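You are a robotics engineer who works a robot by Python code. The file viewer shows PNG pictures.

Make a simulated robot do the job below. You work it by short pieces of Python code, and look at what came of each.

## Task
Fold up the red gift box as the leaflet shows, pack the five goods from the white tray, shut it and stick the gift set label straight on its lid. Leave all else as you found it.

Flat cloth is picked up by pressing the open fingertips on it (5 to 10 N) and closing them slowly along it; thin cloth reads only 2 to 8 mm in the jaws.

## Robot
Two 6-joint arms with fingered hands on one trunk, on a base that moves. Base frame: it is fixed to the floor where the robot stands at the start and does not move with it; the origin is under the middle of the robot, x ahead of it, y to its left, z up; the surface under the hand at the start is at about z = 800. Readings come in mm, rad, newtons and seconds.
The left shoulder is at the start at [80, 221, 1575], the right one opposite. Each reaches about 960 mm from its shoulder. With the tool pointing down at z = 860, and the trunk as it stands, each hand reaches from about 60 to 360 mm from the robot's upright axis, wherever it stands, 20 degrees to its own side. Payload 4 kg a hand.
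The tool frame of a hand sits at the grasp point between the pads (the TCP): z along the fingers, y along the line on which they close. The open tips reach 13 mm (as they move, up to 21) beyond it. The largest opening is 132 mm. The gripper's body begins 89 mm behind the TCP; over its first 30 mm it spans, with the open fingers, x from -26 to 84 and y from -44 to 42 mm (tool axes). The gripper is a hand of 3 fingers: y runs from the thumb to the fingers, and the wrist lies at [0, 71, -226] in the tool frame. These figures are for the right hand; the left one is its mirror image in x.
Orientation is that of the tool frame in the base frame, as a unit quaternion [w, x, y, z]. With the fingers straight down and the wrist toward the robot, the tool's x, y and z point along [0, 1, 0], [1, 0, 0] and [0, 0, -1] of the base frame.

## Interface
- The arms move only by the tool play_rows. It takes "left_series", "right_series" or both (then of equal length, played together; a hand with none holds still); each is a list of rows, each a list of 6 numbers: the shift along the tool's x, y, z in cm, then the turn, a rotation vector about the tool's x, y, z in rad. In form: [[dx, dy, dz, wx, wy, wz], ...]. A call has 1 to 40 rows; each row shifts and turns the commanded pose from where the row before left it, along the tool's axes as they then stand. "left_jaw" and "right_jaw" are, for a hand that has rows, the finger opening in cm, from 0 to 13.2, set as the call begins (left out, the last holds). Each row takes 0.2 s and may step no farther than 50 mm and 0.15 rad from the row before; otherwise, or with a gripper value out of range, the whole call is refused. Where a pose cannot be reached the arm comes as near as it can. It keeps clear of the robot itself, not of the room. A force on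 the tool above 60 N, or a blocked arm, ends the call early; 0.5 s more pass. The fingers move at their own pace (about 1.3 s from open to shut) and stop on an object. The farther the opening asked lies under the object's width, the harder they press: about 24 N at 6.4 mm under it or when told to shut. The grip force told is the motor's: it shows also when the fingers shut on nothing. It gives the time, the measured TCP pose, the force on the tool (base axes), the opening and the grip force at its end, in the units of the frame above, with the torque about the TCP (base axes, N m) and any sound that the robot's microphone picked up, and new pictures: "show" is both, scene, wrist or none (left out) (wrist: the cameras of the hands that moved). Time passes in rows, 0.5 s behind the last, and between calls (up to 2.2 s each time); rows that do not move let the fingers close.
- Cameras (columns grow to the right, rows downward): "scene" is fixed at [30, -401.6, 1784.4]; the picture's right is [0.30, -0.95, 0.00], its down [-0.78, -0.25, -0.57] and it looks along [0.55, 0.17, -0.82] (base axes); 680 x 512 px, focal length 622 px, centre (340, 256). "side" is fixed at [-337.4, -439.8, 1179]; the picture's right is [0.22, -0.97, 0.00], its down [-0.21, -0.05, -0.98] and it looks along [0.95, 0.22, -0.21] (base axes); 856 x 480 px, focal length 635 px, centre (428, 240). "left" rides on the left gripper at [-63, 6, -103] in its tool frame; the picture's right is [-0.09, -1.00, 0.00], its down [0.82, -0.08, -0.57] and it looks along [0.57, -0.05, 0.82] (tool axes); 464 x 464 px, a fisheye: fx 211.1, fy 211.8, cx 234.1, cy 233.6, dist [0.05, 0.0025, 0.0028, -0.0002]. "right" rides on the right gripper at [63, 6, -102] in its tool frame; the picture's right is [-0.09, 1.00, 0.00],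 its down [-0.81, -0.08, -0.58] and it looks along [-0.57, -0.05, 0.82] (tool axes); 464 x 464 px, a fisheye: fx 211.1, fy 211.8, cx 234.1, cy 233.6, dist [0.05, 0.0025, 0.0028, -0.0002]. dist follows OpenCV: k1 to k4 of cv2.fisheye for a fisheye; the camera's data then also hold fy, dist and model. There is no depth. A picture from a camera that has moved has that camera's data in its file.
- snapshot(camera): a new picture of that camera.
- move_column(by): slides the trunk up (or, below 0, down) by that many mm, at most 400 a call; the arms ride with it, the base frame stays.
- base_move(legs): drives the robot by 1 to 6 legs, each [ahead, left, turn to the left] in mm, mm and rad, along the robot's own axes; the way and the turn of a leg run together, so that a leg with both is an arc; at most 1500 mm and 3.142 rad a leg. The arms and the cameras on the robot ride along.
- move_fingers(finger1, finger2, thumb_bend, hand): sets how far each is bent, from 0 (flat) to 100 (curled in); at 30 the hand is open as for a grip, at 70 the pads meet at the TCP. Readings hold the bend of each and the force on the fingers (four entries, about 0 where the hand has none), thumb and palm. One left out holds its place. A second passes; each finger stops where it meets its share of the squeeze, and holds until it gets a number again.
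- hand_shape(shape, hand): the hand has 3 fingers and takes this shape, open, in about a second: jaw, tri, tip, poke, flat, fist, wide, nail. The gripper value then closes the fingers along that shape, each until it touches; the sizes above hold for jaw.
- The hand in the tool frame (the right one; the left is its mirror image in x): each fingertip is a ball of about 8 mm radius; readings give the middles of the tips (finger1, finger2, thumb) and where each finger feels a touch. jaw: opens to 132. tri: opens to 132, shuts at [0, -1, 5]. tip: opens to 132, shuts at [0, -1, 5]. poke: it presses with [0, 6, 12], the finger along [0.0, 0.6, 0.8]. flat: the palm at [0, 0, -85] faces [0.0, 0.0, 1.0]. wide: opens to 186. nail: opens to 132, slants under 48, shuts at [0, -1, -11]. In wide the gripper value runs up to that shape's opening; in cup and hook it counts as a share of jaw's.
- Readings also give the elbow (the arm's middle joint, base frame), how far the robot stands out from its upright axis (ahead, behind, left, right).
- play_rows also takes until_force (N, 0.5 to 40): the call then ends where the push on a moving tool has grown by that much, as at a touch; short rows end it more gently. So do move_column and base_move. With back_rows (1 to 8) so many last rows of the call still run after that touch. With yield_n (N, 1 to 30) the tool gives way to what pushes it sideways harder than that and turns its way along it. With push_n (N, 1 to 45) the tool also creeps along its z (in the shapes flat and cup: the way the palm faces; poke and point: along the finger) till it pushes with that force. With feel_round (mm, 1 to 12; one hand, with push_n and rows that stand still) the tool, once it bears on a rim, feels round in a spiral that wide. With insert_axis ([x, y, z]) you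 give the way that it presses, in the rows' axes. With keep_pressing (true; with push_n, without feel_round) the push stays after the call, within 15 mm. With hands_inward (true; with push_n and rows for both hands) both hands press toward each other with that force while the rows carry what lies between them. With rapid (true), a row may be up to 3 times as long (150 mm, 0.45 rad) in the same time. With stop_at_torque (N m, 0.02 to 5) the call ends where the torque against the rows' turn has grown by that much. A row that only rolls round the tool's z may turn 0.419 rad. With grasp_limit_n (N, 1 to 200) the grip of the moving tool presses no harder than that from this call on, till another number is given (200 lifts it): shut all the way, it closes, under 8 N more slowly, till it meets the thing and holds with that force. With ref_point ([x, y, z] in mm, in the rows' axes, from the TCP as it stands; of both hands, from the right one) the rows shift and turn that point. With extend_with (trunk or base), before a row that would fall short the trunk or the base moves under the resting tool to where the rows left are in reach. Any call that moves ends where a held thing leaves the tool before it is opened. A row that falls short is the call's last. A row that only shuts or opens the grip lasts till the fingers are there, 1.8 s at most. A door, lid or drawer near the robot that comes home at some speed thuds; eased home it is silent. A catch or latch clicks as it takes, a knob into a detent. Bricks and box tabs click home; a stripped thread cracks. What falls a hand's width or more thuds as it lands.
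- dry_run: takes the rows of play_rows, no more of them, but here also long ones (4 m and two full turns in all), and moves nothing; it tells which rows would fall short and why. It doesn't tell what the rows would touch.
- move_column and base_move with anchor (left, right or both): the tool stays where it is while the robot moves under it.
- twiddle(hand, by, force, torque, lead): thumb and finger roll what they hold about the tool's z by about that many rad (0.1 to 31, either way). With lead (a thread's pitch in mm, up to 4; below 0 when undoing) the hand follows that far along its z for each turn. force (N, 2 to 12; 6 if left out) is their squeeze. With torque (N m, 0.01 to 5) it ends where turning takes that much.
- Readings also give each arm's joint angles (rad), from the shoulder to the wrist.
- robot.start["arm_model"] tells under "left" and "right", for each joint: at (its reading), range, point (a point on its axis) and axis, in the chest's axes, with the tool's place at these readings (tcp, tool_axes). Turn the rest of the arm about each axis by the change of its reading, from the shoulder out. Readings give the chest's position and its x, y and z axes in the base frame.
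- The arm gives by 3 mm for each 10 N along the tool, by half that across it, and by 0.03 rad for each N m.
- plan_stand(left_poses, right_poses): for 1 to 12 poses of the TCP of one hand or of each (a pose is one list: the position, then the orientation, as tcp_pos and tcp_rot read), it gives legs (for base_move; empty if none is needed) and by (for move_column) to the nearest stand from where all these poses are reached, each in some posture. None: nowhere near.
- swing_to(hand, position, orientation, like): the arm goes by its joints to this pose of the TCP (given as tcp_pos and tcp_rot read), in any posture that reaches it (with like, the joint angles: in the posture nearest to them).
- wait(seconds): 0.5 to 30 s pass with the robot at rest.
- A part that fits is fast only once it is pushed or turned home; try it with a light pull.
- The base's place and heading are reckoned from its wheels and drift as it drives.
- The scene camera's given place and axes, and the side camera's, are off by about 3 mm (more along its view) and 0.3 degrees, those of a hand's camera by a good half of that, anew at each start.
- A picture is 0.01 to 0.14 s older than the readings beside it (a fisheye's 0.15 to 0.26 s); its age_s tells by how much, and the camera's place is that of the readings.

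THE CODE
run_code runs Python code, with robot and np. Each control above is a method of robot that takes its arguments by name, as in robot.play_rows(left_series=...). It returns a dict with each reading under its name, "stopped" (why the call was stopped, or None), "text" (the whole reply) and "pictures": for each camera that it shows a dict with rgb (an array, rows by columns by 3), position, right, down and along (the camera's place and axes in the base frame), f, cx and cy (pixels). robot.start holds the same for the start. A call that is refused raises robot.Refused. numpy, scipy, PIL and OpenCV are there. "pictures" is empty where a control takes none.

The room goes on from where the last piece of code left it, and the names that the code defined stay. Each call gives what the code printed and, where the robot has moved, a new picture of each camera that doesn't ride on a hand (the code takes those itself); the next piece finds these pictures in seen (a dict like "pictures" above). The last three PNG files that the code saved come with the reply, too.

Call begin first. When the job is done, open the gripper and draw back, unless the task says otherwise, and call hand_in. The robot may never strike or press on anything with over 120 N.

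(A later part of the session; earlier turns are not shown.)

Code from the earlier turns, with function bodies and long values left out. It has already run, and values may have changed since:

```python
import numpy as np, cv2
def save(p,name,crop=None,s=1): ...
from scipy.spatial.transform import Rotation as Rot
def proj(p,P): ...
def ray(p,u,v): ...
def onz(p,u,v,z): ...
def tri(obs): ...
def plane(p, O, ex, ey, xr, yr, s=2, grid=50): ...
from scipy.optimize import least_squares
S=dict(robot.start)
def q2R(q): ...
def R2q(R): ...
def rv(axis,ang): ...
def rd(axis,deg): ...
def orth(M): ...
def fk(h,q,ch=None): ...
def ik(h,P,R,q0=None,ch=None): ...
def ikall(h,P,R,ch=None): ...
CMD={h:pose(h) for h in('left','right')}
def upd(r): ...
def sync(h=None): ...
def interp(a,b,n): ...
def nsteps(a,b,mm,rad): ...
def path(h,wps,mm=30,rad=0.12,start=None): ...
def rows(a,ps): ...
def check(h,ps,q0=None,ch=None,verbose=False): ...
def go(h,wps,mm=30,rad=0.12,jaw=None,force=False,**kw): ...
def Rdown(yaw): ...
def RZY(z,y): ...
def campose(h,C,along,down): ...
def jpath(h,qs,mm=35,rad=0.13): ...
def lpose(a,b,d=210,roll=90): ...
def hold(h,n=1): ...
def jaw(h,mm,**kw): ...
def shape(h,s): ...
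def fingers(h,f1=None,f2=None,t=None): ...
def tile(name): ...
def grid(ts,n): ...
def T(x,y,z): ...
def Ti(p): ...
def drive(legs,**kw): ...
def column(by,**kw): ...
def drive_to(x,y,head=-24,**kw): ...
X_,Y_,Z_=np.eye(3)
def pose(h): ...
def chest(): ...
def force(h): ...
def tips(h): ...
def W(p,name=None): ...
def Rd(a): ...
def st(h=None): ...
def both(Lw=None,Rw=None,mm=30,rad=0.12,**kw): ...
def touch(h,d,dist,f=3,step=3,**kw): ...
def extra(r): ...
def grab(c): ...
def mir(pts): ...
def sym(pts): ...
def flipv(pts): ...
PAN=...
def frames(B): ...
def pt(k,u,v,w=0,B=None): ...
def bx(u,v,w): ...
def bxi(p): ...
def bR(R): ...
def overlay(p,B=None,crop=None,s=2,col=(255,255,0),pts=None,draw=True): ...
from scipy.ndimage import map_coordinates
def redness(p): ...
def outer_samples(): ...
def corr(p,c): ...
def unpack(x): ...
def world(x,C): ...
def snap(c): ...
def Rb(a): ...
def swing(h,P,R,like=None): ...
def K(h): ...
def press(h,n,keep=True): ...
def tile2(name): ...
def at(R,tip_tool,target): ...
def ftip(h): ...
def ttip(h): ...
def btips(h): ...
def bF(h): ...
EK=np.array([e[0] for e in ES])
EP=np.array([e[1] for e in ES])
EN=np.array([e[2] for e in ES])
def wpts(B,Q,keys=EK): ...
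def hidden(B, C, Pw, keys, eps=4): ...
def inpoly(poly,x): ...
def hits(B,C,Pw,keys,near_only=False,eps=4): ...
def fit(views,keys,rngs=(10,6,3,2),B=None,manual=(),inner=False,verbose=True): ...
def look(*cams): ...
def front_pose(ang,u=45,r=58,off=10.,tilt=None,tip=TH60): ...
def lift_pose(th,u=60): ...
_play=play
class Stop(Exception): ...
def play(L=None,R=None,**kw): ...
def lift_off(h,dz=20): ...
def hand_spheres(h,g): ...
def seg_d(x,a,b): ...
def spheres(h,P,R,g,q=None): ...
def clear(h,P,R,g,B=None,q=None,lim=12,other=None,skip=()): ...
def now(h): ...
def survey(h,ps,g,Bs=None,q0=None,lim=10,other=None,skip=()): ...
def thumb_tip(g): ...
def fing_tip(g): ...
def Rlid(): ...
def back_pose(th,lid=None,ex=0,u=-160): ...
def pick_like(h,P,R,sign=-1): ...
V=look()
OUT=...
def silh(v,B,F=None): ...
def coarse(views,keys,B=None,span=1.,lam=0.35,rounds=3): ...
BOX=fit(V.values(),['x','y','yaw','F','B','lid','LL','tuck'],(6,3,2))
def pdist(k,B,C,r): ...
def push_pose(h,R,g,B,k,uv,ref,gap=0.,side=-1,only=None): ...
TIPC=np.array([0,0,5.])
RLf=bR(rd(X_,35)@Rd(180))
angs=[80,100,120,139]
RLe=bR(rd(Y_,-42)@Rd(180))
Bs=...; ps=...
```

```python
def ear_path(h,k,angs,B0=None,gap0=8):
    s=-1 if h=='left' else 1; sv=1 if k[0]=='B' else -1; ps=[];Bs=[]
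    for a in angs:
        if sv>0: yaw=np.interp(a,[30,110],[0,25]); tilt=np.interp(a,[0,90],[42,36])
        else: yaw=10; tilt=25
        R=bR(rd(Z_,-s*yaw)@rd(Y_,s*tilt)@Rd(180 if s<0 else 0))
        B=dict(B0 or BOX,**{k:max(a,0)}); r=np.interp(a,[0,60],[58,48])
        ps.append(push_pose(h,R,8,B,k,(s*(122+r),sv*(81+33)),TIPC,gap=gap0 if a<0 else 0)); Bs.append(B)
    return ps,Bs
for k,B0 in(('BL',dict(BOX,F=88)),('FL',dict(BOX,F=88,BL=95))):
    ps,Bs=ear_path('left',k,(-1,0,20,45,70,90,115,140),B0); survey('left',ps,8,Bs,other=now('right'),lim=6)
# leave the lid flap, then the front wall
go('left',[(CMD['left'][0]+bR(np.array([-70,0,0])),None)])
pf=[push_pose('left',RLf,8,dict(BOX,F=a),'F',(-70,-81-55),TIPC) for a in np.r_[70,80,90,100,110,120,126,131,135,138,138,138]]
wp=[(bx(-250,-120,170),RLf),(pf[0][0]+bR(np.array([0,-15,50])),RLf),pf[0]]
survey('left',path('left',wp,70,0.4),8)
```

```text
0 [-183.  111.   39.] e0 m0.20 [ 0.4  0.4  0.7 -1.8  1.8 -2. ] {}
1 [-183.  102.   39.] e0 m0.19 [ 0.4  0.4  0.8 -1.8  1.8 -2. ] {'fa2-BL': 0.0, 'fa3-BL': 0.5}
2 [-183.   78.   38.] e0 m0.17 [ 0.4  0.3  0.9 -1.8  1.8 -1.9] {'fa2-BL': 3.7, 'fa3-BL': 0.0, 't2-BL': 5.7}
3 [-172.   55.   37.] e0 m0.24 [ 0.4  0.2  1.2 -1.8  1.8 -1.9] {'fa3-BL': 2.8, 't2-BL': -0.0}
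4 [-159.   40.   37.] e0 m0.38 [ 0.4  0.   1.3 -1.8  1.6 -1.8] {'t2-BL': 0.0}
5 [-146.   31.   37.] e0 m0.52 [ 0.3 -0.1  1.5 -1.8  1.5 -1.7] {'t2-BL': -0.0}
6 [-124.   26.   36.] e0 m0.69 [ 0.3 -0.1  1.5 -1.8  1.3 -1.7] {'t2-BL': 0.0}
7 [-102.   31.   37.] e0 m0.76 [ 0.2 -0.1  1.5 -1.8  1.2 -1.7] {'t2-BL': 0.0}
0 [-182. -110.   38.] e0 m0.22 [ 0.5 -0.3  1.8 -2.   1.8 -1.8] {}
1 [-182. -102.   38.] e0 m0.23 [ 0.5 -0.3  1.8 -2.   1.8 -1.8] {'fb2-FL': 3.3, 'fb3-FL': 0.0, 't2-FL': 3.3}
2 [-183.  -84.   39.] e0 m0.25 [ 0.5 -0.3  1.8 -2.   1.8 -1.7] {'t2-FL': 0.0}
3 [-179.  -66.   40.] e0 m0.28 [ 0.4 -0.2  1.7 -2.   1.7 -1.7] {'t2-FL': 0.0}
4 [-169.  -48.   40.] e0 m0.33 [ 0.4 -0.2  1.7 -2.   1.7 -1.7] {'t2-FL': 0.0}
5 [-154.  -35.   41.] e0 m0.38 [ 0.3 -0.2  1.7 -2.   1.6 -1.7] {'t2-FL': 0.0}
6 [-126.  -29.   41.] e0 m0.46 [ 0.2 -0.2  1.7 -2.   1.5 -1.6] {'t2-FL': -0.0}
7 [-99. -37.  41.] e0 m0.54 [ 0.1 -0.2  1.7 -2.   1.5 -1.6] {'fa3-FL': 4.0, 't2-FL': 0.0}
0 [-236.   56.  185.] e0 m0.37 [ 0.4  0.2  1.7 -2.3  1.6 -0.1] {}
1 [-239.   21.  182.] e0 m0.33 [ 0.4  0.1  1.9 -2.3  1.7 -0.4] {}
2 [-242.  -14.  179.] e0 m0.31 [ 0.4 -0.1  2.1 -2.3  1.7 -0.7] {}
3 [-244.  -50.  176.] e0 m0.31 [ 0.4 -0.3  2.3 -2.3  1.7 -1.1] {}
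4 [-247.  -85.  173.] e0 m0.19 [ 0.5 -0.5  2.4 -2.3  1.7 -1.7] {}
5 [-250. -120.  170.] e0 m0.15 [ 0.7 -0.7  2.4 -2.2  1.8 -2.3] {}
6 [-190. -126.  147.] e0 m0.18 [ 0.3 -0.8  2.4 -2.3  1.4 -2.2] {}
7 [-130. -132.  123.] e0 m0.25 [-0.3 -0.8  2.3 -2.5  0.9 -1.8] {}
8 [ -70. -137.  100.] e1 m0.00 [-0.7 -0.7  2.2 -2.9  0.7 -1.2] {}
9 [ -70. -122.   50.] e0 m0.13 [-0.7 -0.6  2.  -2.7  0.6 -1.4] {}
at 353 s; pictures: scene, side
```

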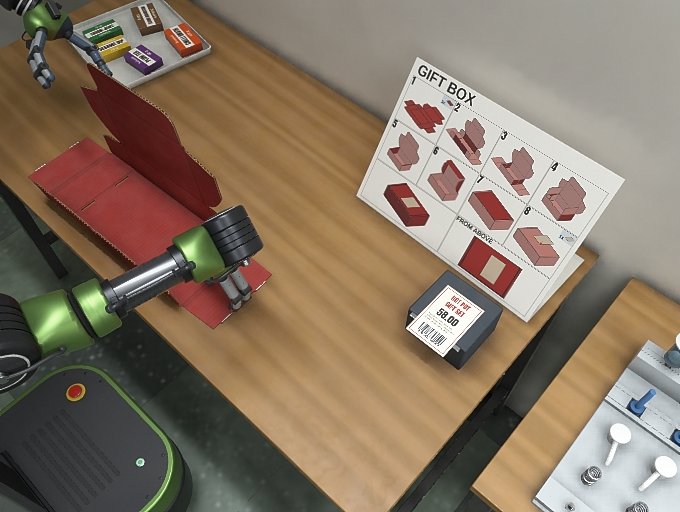

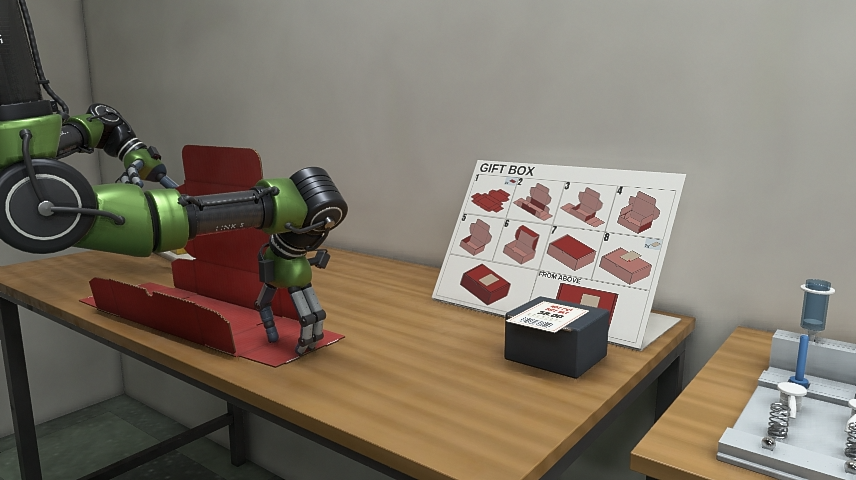

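```python
RLf=bR(rd(X_,25)@Rd(180))
pf=[push_pose('left',RLf,8,dict(BOX,F=a),'F',(-80,-81-57),TIPC) for a in np.r_[70,80,88,96,104,112,120,126,131,135,138,138,138]]
wp=[(bx(-250,-100,150),RLf),(pf[0][0]+bR(np.array([-20,-10,60])),RLf),pf[0]]
print(check('left',path('left',wp)+pf))
press('right',34)
go('left',wp,jaw=8)
play(L=pf[1:]); print(bF('left'),S['left_finger forces'],bF('right'))
V=look(); B_=coarse(V.values(),['yaw','F','B'],dict(BOX,F=135)); BOX=fit(V.values(),['x','y','yaw','F','B','lid'],(6,3,2),B_)
save(overlay(V['left'],s=2.5),'a.png')
play(L=pf[::-1][3:]); go('left',[(pf[0][0]+bR(np.array([-20,-10,60])),RLf)])
V=look(); B_=coarse(V.values(),['yaw','F','B'],dict(BOX,F=90)); BOX=fit(V.values(),['x','y','yaw','F','B','lid'],(6,3,2),B_)
save(overlay(V['left'],s=2.5),'b.png'); save(overlay(V['side'],crop='auto'),'c.png')
```

```text
{'err': np.float64(0.0), 'margin': np.float64(0.21), 'jump': np.float64(0.18), 'q': array([-0.32, -0.41,  0.  ,  1.99, -2.53,  1.03, -1.55])}
  >> None ["left hand out of reach, approached as far as the arm can: row 18 (row 18: the arm would meet the robot's body; short by 10.0 mm and 0.122 rad)"]
[-0.22  0.02  0.8 ] [0.0, 0.0, 0.1, 0.1, 0.1, 0.0] [ 0.48 -1.97 33.9 ]
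coarse {'yaw': 1.8, 'F': 98.3, 'B': 92.3}
fit {'x': (-444.4, 0.3), 'y': (497.9, 0.2), 'yaw': (1.8, 0.1), 'F': (82.6, 0.4), 'B': (91.7, 0.5), 'lid': (2.8, 0.7)} n [162, 108, 117, 56] med 0.49
Traceback (most recent call last):
  File "code57", line 11, in <module>
    play(L=pf[::-1][3:]); go('left',[(pf[0][0]+bR(np.array([-20,-10,60])),RLf)])
                          ~~^^^^^^^^^^^^^^^^^^^^^^^^^^^^^^^^^^^^^^^^^^^^^^^^^^^^
  File "code6", line 61, in go
    if (c['err']>3 or c['jump']>0.8) and not force: raise RuntimeError(('bad path',c))
                                                    ^^^^^^^^^^^^^^^^^^^^^^^^^^^^^^^^^^
RuntimeError: ('bad path', {'err': np.float64(0.0), 'margin': np.float64(0.27), 'jump': np.float64(0.92), 'q': array([-0.39, -0.66,  0.  ,  2.29, -2.59,  1.04, -1.44])})
at 364 s; pictures: scene, side, a.png
```

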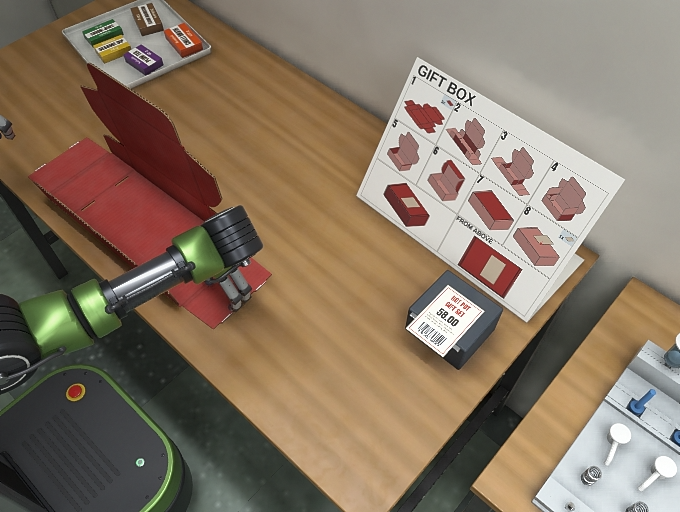

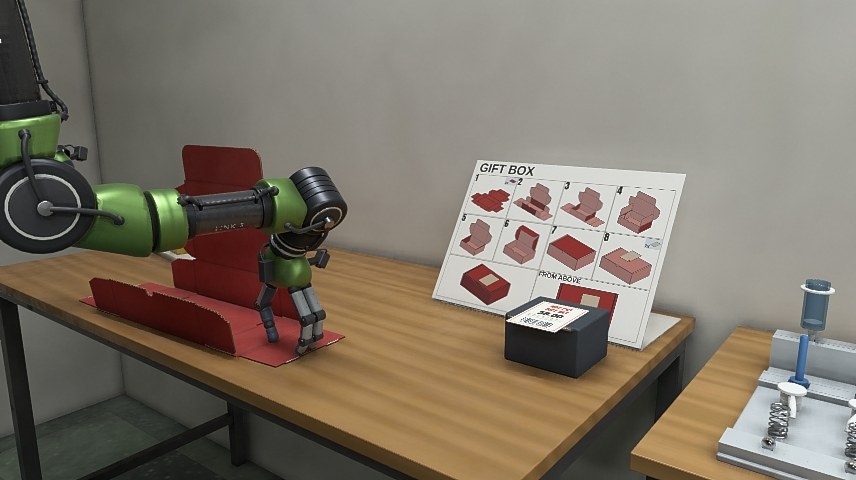

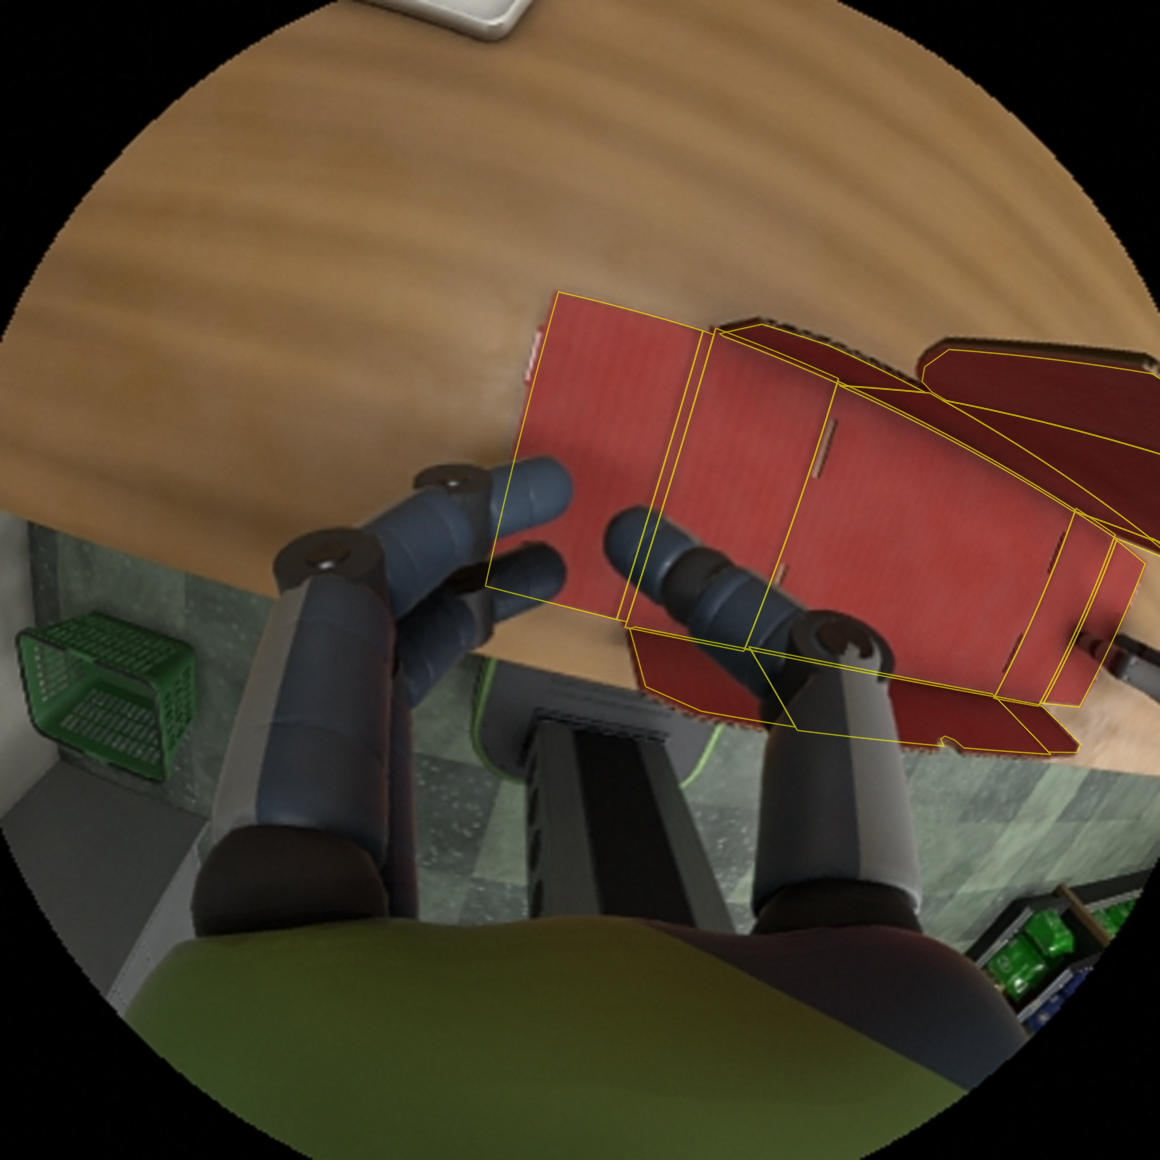

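```python
sync('left'); st('left'); print(bxi(pose('left')[0]))
def dry(L=None,R=None):
    seq={h:list(v) for h,v in(('left',L),('right',R)) if v}; n=max(len(v) for v in seq.values())
    for h in seq: seq[h]+=[seq[h][-1]]*(n-len(seq[h]))
    k=int(np.ceil(n/40)); idx=sorted(set(list(range(k-1,n,k))+[n-1]))[-40:]
    return robot.dry_run(**{h+'_series':rows(CMD[h],[seq[h][i] for i in idx]) for h in seq})
wp=[(bx(-200,-70,140),RLf),(pf[0][0]+bR(np.array([-10,0,65])),RLf),pf[0]]
r=dry(L=path('left',wp)+pf); print(r)
r=dry(L=path('left',[(bx(-330,-200,150),RLf)])); print(r)
```

```text
left P [-688.87  411.6   957.6 ] dP [0. 0. 0.] dR 0.0 F [-0.31 -1.02  0.6 ] gap 8.4 ff [0.0, 0.0, 0.1, 0.0, 0.0, 0.1] q [ 0.47 -0.41  0.    2.31 -2.3   1.77 -1.68]
[-247.02  -78.54  157.6 ]
{'stopped': None, 'text': "left hand would fall short: row 1, 2, 3, 4, 5, 6, 7, 8, 9, 10, 11 (row 1: the arm would meet the robot's body; short by 15.0 mm and 0.07 rad; another posture of the arm reaches the last pose; with extend_with the robot looks for a place from which the rows are in reach)\nleft fingertips at the last pose, as now bent (base frame): [[636.0, 302.0, 853.0], [616.0, 310.0, 842.0], [616.0, 284.0, 848.0]]", 'left hand would fall short': "row 1, 2, 3, 4, 5, 6, 7, 8, 9, 10, 11 (row 1: the arm would meet the robot's body; short by 15.0 mm and 0.07 rad; another posture of the arm reaches the last pose; with extend_with the robot looks for a place from which the rows are in reach)", 'left fingertips at the last pose, as now bent (base frame)': [[636.0, 302.0, 853.0], [616.0, 310.0, 842.0], [616.0, 284.0, 848.0]], 'pictures': {}}
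{'stopped': None, 'text': "left hand would fall short: row 1, 2, 3, 4, 5 (row 1: the arm would meet the robot's body; short by 26.0 mm and 0.035 rad; the last pose is in reach with the trunk moved by -550.0 mm; with extend_with the robot looks for a place from which the rows are in reach)\nleft fingertips at the last pose, as now bent (base frame): [[591.0, 591.0, 949.0], [571.0, 599.0, 939.0], [571.0, 572.0, 945.0]]", 'left hand would fall short': "row 1, 2, 3, 4, 5 (row 1: the arm would meet the robot's body; short by 26.0 mm and 0.035 rad; the last pose is in reach with the trunk moved by -550.0 mm; with extend_with the robot looks for a place from which the rows are in reach)", 'left fingertips at the last pose, as now bent (base frame)': [[591.0, 591.0, 949.0], [571.0, 599.0, 939.0], [571.0, 572.0, 945.0]], 'pictures': {}}
at 364 s; pictures: scene, side
```

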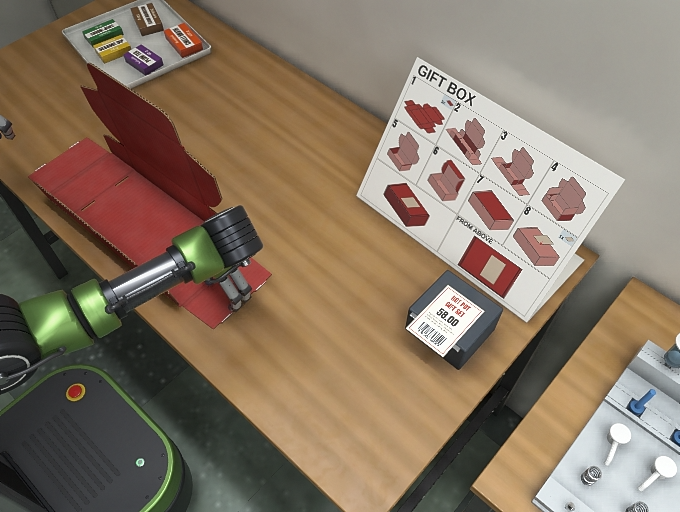

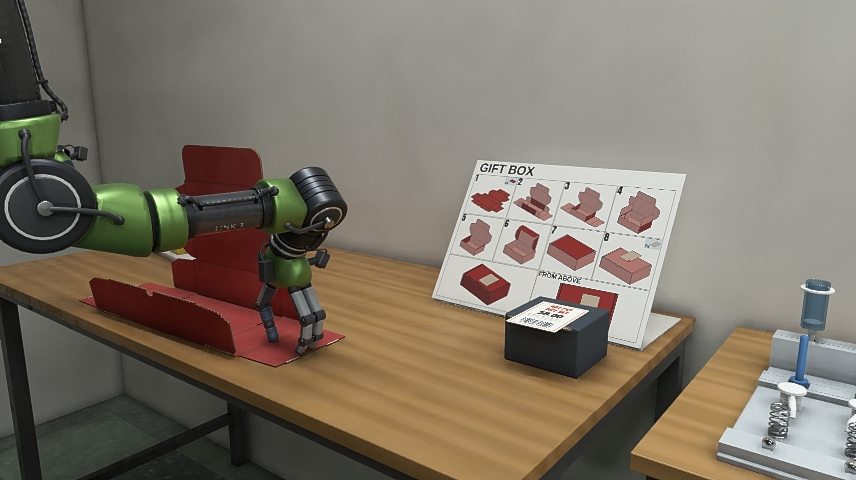

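```python
def play(L=None,R=None,vet=True,**kw):
    if vet:
        d=dry(L,R)
        bad=[k+': '+str(v)[:200] for k,v in d.items() if 'short' in k]
        if bad: raise Stop('dry '+str(bad))
    seq={h:list(v) for h,v in(('left',L),('right',R)) if v}; n=max(len(v) for v in seq.values())
    for h in seq: seq[h]+=[seq[h][-1]]*(n-len(seq[h]))
    for i in range(0,n,40):
        k2=dict(kw)
        if i: k2.pop('lj',None); k2.pop('rj',None)
        r=_play(L=seq.get('left',[])[i:i+40],R=seq.get('right',[])[i:i+40],quiet=True,**k2)
        ex=extra(r)
        if ex and not r['stopped']: print('  >>',ex)
        if any('out of reach' in l for l in ex):
            for h in seq: sync(h)
            raise Stop('fell short')
        if r['stopped']:
            if 'as much as was asked' in r['stopped']: break
            raise Stop(r['stopped'])
    return r
lift_off('right',25); go('right',[(bx(330,0,110),Rb(0))])
drive([[-60.,0.,0.]])
def register(V,keys=('x','y','yaw')):
    # box pose from the hand cameras against that from the fixed ones
    a=fit([V[c] for c in V if c in('left','right')],list(keys),(10,6,3,2)); b=fit([V[c] for c in V if c in('scene','side')],list(keys),(10,6,3,2))
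    return a,b
V=look(); a,b=register(V)
```

```text
Traceback (most recent call last):
  File "code59", line 22, in <module>
    lift_off('right',25); go('right',[(bx(330,0,110),Rb(0))])
                          ~~^^^^^^^^^^^^^^^^^^^^^^^^^^^^^^^^^
  File "code6", line 61, in go
    if (c['err']>3 or c['jump']>0.8) and not force: raise RuntimeError(('bad path',c))
                                                    ^^^^^^^^^^^^^^^^^^^^^^^^^^^^^^^^^^
RuntimeError: ('bad path', {'err': np.float64(13.4), 'margin': np.float64(0.0), 'jump': np.float64(0.09), 'q': array([ 0.42,  0.08,  0.  ,  1.75,  0.7 , -2.01,  1.39])})
at 366 s; pictures: scene, side
```

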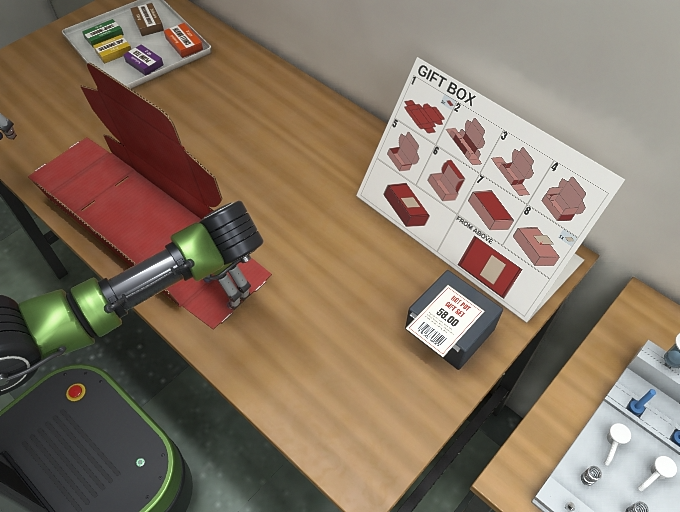

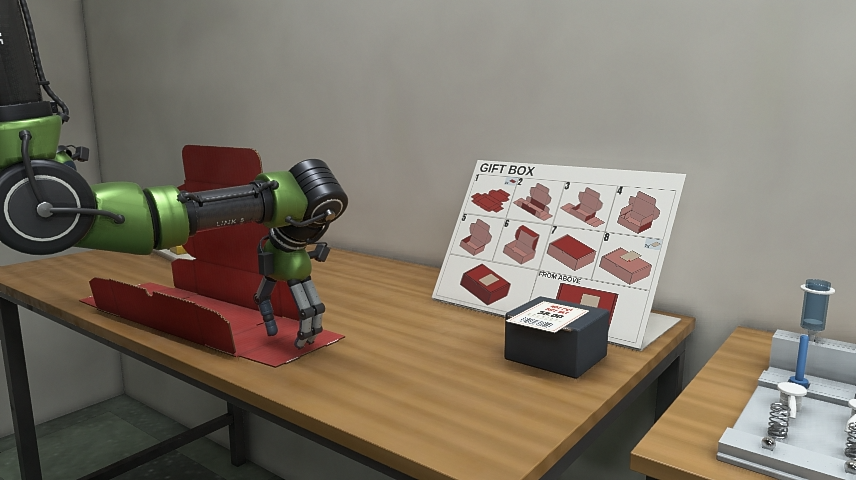

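```python
def lift_off(h,dz=20):
    sync(h); tgt=(CMD[h][0]+[0,0,dz],CMD[h][1])
    for i in range(4):
        try:
            go(h,[tgt],mm=10); sync(h)
            if abs(CMD[h][0][2]-tgt[0][2])<4: return
        except Stop as e:
            if 'held thing' not in str(e): raise
sync('right')
go('right',[(bx(300,0,120),bR(rd(X_,20)@Rd(-15)))]); st('right')
drive([[-60.,0.,0.]])
def register(V,keys=('x','y','yaw')):
    a=fit([V[c] for c in V if c in('left','right')],list(keys),(10,6,3,2)); b=fit([V[c] for c in V if c in('scene','side')],list(keys),(10,6,3,2))
    return a,b
V=look(); a,b=register(V,('x','y','yaw','F','B','lid'))
save(overlay(V['left'],a,s=2),'a.png'); save(overlay(V['right'],a,s=2),'b.png')
```

```text
right P [-145.28  508.25  920.8 ] dP [-0.7   0.96  0.8 ] dR 0.001 F [ 0.83 -0.4   0.5 ] gap 54.7 ff [0.0, 0.1, 0.0, 0.0, 0.1, 0.0] q [ 0.47 -0.16  0.    2.    0.85 -1.68  1.37]
None [] [174.9, 408.8, -0.422] [-444.6    -6.49    0.  ]
fit {'x': (-445.2, 0.5), 'y': (497.8, 0.2), 'yaw': (2.0, 0.1), 'F': (85.8, 0.3), 'B': (92.1, 0.5), 'lid': (-5.3, 2.3)} n [170, 104] med 0.48
fit {'x': (-444.3, 0.5), 'y': (498.6, 0.4), 'yaw': (1.7, 0.1), 'F': (78.3, 0.6), 'B': (92.9, 0.6), 'lid': (1.4, 0.7)} n [176, 101] med 0.31
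at 369 s; pictures: scene, side, a.png, b.png
```

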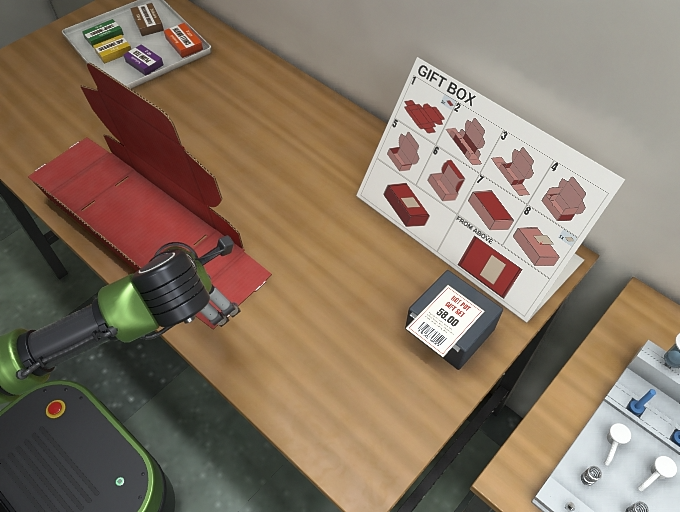

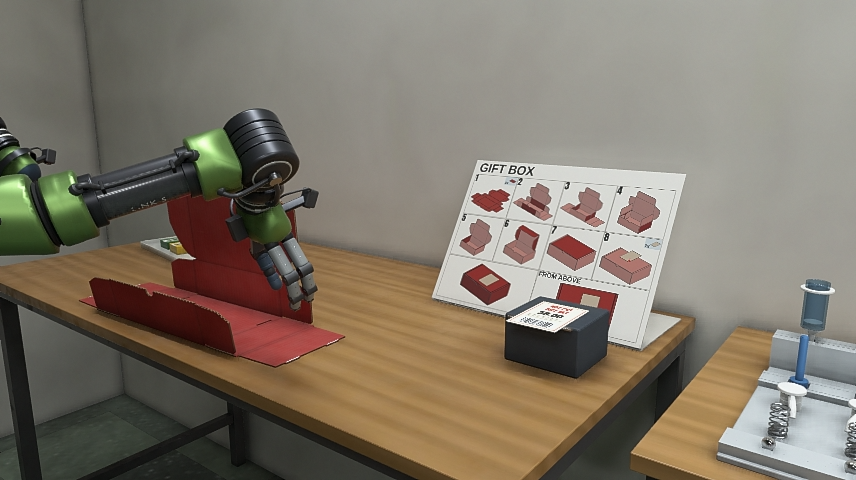

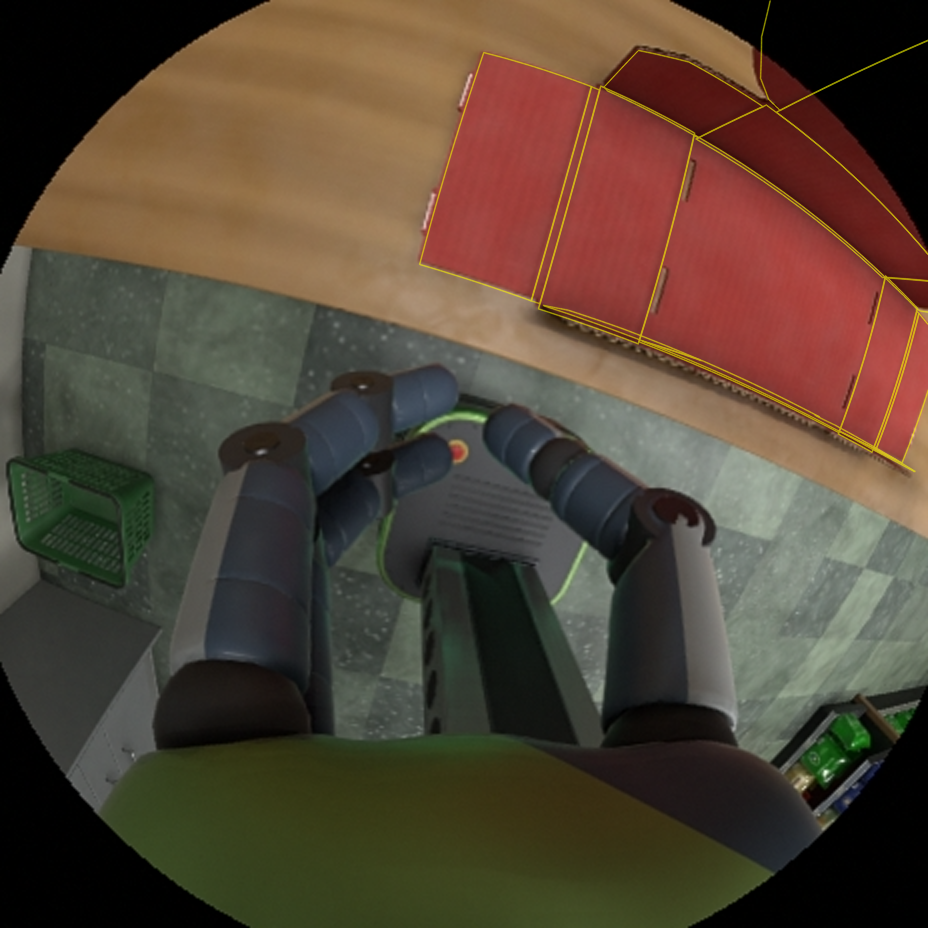

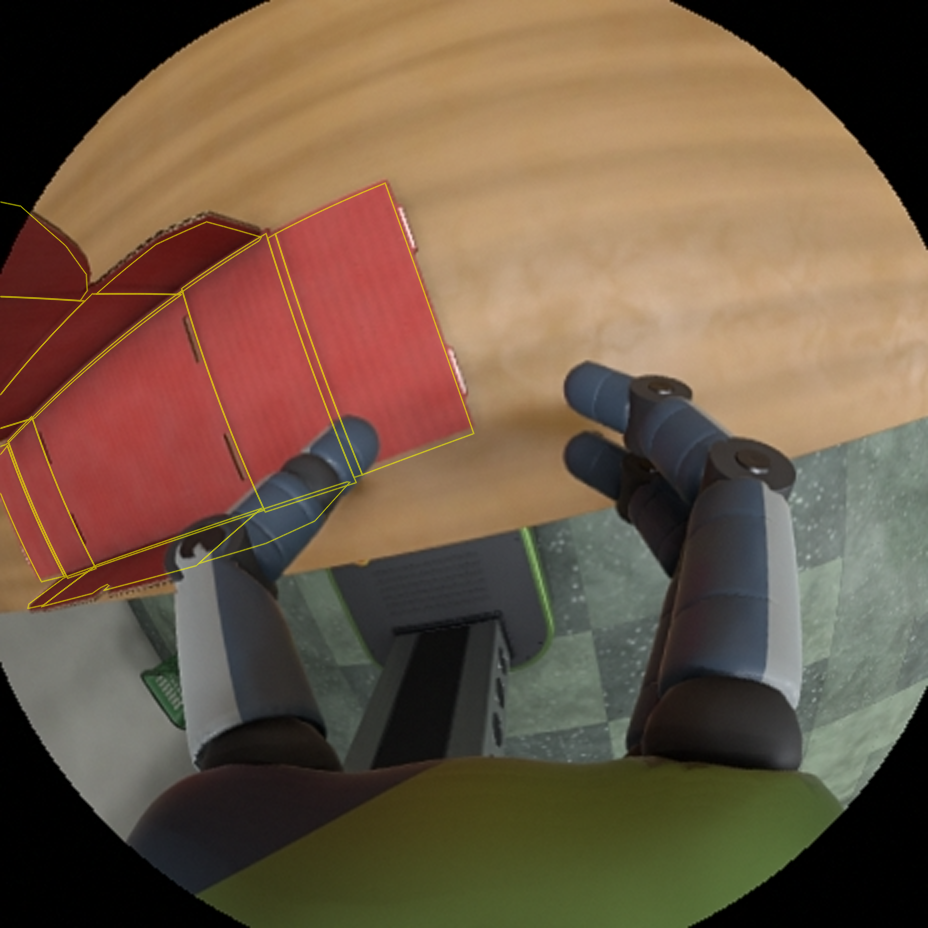

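```python
def fit(views,keys,rngs=(10,6,3,2),B=None,manual=(),verbose=True,prior=0.15):
    views=list(views); B=dict(B or BOX); x0=np.array([B.get(k,0.) for k in keys],float); x=x0.copy()
    mk=lambda x:{**B,**dict(zip(keys,x))}
    for rng in rngs:
        Bc=mk(x); Pw=wpts(Bc,EP); Po=wpts(Bc,EP+EN); Pt=wpts(Bc,EP+np.cross(Z_,EN)); Pz=wpts(Bc,EP+Z_)-Pw; grp=[]
        for v in views:
            rn=redness(v); img=v['rgb'].astype(float); C=v['position']
            uv=proj(v,Pw); tg=proj(v,Pt)-uv; nn=np.stack([-tg[:,1],tg[:,0]],1); nn/=np.linalg.norm(nn,axis=1)[:,None]+1e-9
            nn*=np.sign(((proj(v,Po)-uv)*nn).sum(1))[:,None]
            sg=np.sign(((proj(v,Pw+Pz)-uv)*nn).sum(1)); vis=np.sign(((C-Pw)*Pz).sum(1))
            sg=np.where(np.abs(EN[:,1])>0.5,vis*0.7+sg*0.3,sg*0.7+vis*0.3)
            Q=np.nan_to_num(EP+1.5*sg[:,None]*Z_); Pq=wpts(Bc,Q); uv=proj(v,Pq)
            vd=Pq-C; n3=np.cross(vd,Pt-Pw); n3/=np.linalg.norm(n3,axis=1)[:,None]; n3*=np.sign(((proj(v,Pq+n3)-uv)*nn).sum(1))[:,None]
            sil=~hits(Bc,C,Pq+3.5*n3,EK)&~hits(Bc,C,Pq+8*n3,EK)
            ok=np.isfinite(uv).all(1)&(uv.min(1)>rng+4)&(uv[:,0]<rn.shape[1]-rng-5)&(uv[:,1]<rn.shape[0]-rng-5)
            if v.get('model')=='fisheye': ok&=np.hypot(uv[:,0]-v['cx'],uv[:,1]-v['cy'])<245
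            ii=[];ee=[]; ds=np.arange(-rng-2,rng+2.01,0.25)
            for i in np.where(ok&sil)[0]:
                l=uv[i]+ds[:,None]*nn[i]; r=map_coordinates(rn,[l[:,1],l[:,0]],order=1)
                j=np.where((r[:-1]>0.2)&(r[1:]<=0.2))[0]; j=[a for a in j if 7<a<len(ds)-9 and r[a-7]>0.24 and r[a+8]<0.17]
                if not j: continue
                j=min(j,key=lambda a:abs(ds[a])); px=img[int(l[j+8,1]),int(l[j+8,0])]
                if px[2]>px[0]*1.02 or px[1]>px[0]*1.1 or px.sum()<150: continue
                ii.append(i); ee.append(l[j]+nn[i]*0.25*(r[j]-0.2)/(r[j]-r[j+1]))
            ii=np.array(ii,int)
            if len(ii): grp.append((v,ii,np.array(ee),nn[ii],Q[ii]))
        def res(x):
            Bc=mk(x); r=[((proj(v,wpts(Bc,Q,EK[ii]))-e)*nn).sum(1) for v,ii,e,nn,Q in grp]
            r+=[np.tile(proj(v,pt(k,u,w,0,Bc))-np.array(px),8) for v,k,u,w,px in manual]
            return np.concatenate(r+[np.tile((x-x0)*prior/4,16)])
        s=least_squares(res,x,loss='cauchy',f_scale=max(0.7,rng/3)); x=s.x
    sd_=np.sqrt(np.diag(np.linalg.inv(s.jac.T@s.jac)))
    if verbose: print('fit',{k:(round(a,1),round(b,1)) for k,a,b in zip(keys,map(float,x),map(float,sd_))},'n',[len(g[1]) for g in grp])
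    return mk(x)
BOX=fit(V.values(),['x','y','yaw','F','B','lid'],(6,3,2),dict(BOX,LL=0,tuck=0))
def hold_at(h,u,v,a,g,n=26,above=45):
    go(h,[(bx(u,v,above),Rb(a)),(bx(u,v,27),Rb(a))],jaw=g); play(**{K(h):hold(h,2)}); touch(h,-Z_,22,3); press(h,n); print(h,'holds',bxi(pose(h)[0]),bF(h))
hold_at('right',243,-10,0,55,32)
pf=[push_pose('left',RLf,8,dict(BOX,F=a),'F',(-80,-81-57),TIPC) for a in np.r_[70,80,88,96,104,112,120,126,131,135,138,138,138]]
wp=[(bx(-200,-120,130),RLf),(pf[0][0]+bR(np.array([-10,-5,55])),RLf),pf[0]]
print(dry(L=path('left',wp)+pf)['text'])
```

```text
fit {'x': (-444.9, 0.3), 'y': (498.1, 0.2), 'yaw': (2.0, 0.1), 'F': (82.8, 0.3), 'B': (91.8, 0.4), 'lid': (2.5, 0.5)} n [174, 110, 161, 102]
  >> stopped in row 6 (right hand): the force on the tool changed by as much as was asked; the commanded pose now lies on the row's line, as far along as the tool got []
right holds [244.58 -11.07  16.4 ] [ 1.38 -7.42 32.2 ]
left hand would fall short: row 1, 2, 3, 4, 5, 6, 7, 8, 9 (row 1: the arm would meet the robot's body; short by 15.0 mm and 0.07 rad; another posture of the arm reaches the last pose; with extend_with the robot looks for a place from which the rows are in reach)
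left fingertips at the last pose, as now bent (base frame): [[635.0, 306.0, 857.0], [614.0, 313.0, 846.0], [615.0, 287.0, 852.0]]
at 375 s; pictures: scene, side
```

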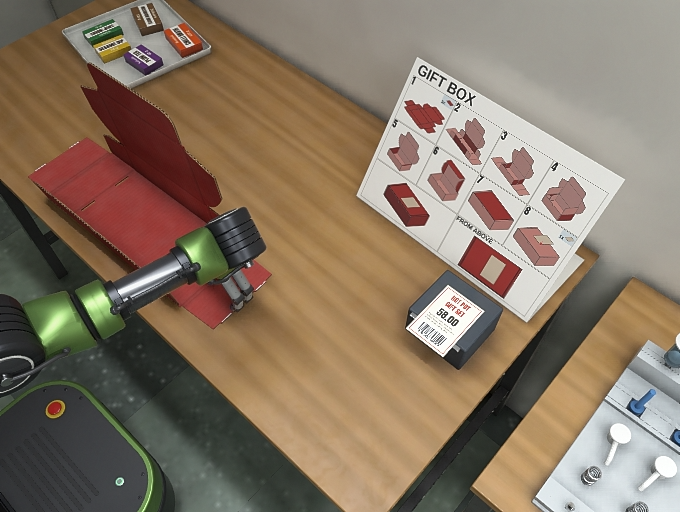

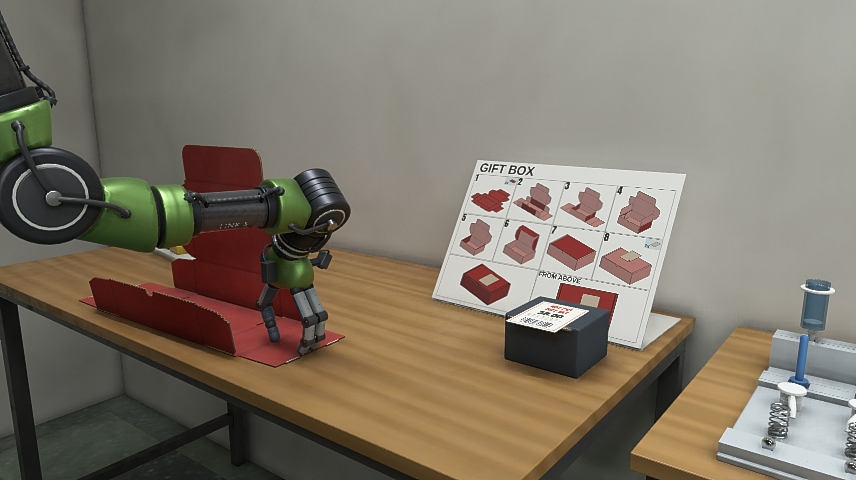

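```python
P,R=CMD['left']; print(bxi(P),Rot.from_matrix(R@RLf.T).as_rotvec())
for d in ([0,0,-40],[0,40,0],[40,0,0],[0,30,-30]):
    print(d,dry(L=path('left',[(P+d,R)]))['text'][:150])
wp=[(P+[0,25,-45],R),(pf[0][0]+bR(np.array([-80,-10,55])),RLf),(pf[0][0]+bR(np.array([-10,-5,40])),RLf),pf[0]]
print(dry(L=path('left',wp)+pf)['text']); survey('left',path('left',wp,40,0.3),8)
```

```text
[-248.   -136.31  154.8 ] [-0.16 -0.1   0.17]
[0, 0, -40] left hand would fall short: row 1, 2 (row 1: the arm would meet the robot's body; short by 6.0 mm and 0.0 rad; the last pose is in reach with the trun
[0, 40, 0] every row is in reach
left fingertips at the last pose, as now bent (base frame): [[652.0, 481.0, 954.0], [629.0, 484.0, 948.0], [635.0, 458.0, 954.0]
[40, 0, 0] left hand would fall short: row 1, 2 (row 1: the arm would meet the robot's body; short by 15.0 mm and 0.0 rad; the last pose is in reach with the tru
[0, 30, -30] every row is in reach
left fingertips at the last pose, as now bent (base frame): [[643.0, 485.0, 924.0], [620.0, 488.0, 918.0], [626.0, 462.0, 924.0]
left hand would fall short: row 3, 4, 5, 6, 7, 8, 9, 10, 11 (row 3: the arm would meet the robot's body; short by 6.0 mm and 0.017 rad; another posture of the arm reaches the last pose; with extend_with the robot looks for a place from which the rows are in reach)
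left fingertips at the last pose, as now bent (base frame): [[635.0, 306.0, 857.0], [614.0, 313.0, 846.0], [615.0, 287.0, 852.0]]
0 [-248. -124.  132.] e0 m0.30 [ 0.4 -0.4  2.2 -2.3  1.7 -1.7] {}
1 [-247. -111.  110.] e0 m0.36 [ 0.4 -0.3  2.1 -2.3  1.6 -1.7] {}
2 [-218. -119.  109.] e0 m0.39 [ 0.3 -0.4  2.2 -2.4  1.6 -1.7] {}
3 [-189. -126.  108.] e0 m0.37 [ 0.2 -0.5  2.2 -2.4  1.4 -1.8] {}
4 [-160. -134.  107.] e0 m0.35 [ 0.  -0.5  2.2 -2.4  1.3 -1.8] {}
5 [-125. -132.   99.] e0 m0.37 [-0.2 -0.5  2.2 -2.5  1.2 -1.6] {}
6 [ -90. -129.   92.] e0 m0.30 [-0.3 -0.5  2.1 -2.6  1.1 -1.5] {}
7 [ -85. -127.   72.] e0 m0.31 [-0.3 -0.5  2.1 -2.6  1.1 -1.5] {}
8 [ -80. -124.   52.] e0 m0.32 [-0.4 -0.4  2.  -2.5  1.  -1.5] {}
at 375 s; pictures: scene, side
```

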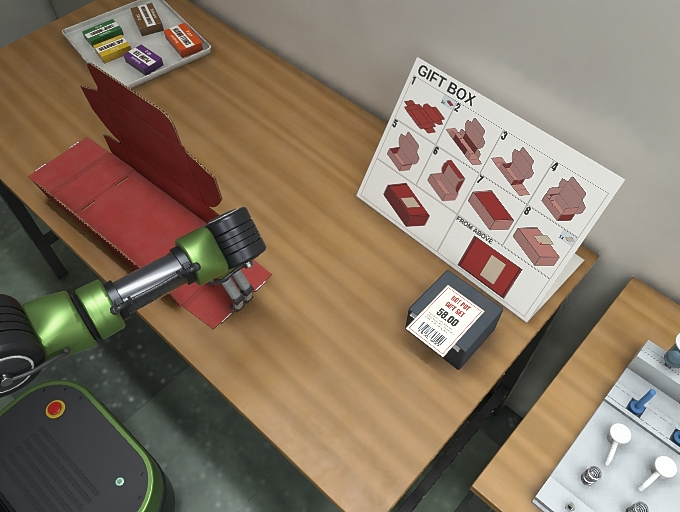

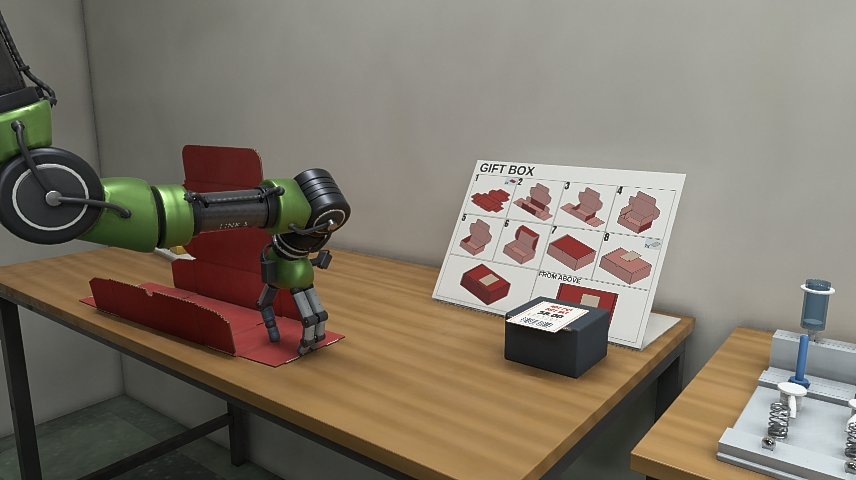

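```python
wp=[(P+[0,70,-30],R),(bx(-90,-60,125),RLf),(bx(-60,-125,110),RLf),(pf[0][0],RLf)]
print(dry(L=path('left',wp)+pf)['text'])
go('left',wp)
play(L=pf[1:]); print(bF('left'),S['left_finger forces'],bF('right'))
V=look(); B_=coarse(V.values(),['yaw','F'],dict(BOX,F=135),0.5); BOX=fit(V.values(),['x','y','yaw','F','B','lid'],(6,3,2),B_)
save(overlay(V['left'],s=2.5),'a.png')
play(L=pf[::-1][3:]); go('left',[(bx(-60,-125,110),RLf)])
V=look(); B_=coarse(V.values(),['yaw','F'],dict(BOX,F=90),0.5); BOX=fit(V.values(),['x','y','yaw','F','B','lid'],(6,3,2),B_)
save(overlay(V['left'],s=2.5),'b.png'); save(overlay(V['side'],crop='auto'),'c.png')
```

```text
every row is in reach
left fingertips at the last pose, as now bent (base frame): [[635.0, 306.0, 856.0], [614.0, 313.0, 846.0], [615.0, 287.0, 852.0]]
[-1.01 -3.11  1.3 ] [5.2, 0.0, 0.0, 0.0, 0.0, 0.0] [ 2.96 -2.79 30.7 ]
coarse {'yaw': 2.2, 'F': 134.0}
fit {'x': (-446.4, 0.5), 'y': (503.2, 0.1), 'yaw': (1.1, 0.0), 'F': (131.7, 0.2), 'B': (90.6, 0.4), 'lid': (3.3, 0.6)} n [203, 176, 103, 38]
coarse {'yaw': 1.1, 'F': 95.3}
fit {'x': (-445.5, 0.3), 'y': (503.8, 0.1), 'yaw': (1.0, 0.0), 'F': (94.3, 0.4), 'B': (91.8, 0.3), 'lid': (1.7, 0.5)} n [249, 181, 201, 56]
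crop (62, 123, 364, 386) 4.2
at 385 s; pictures: scene, side, a.png, b.png, c.png
```

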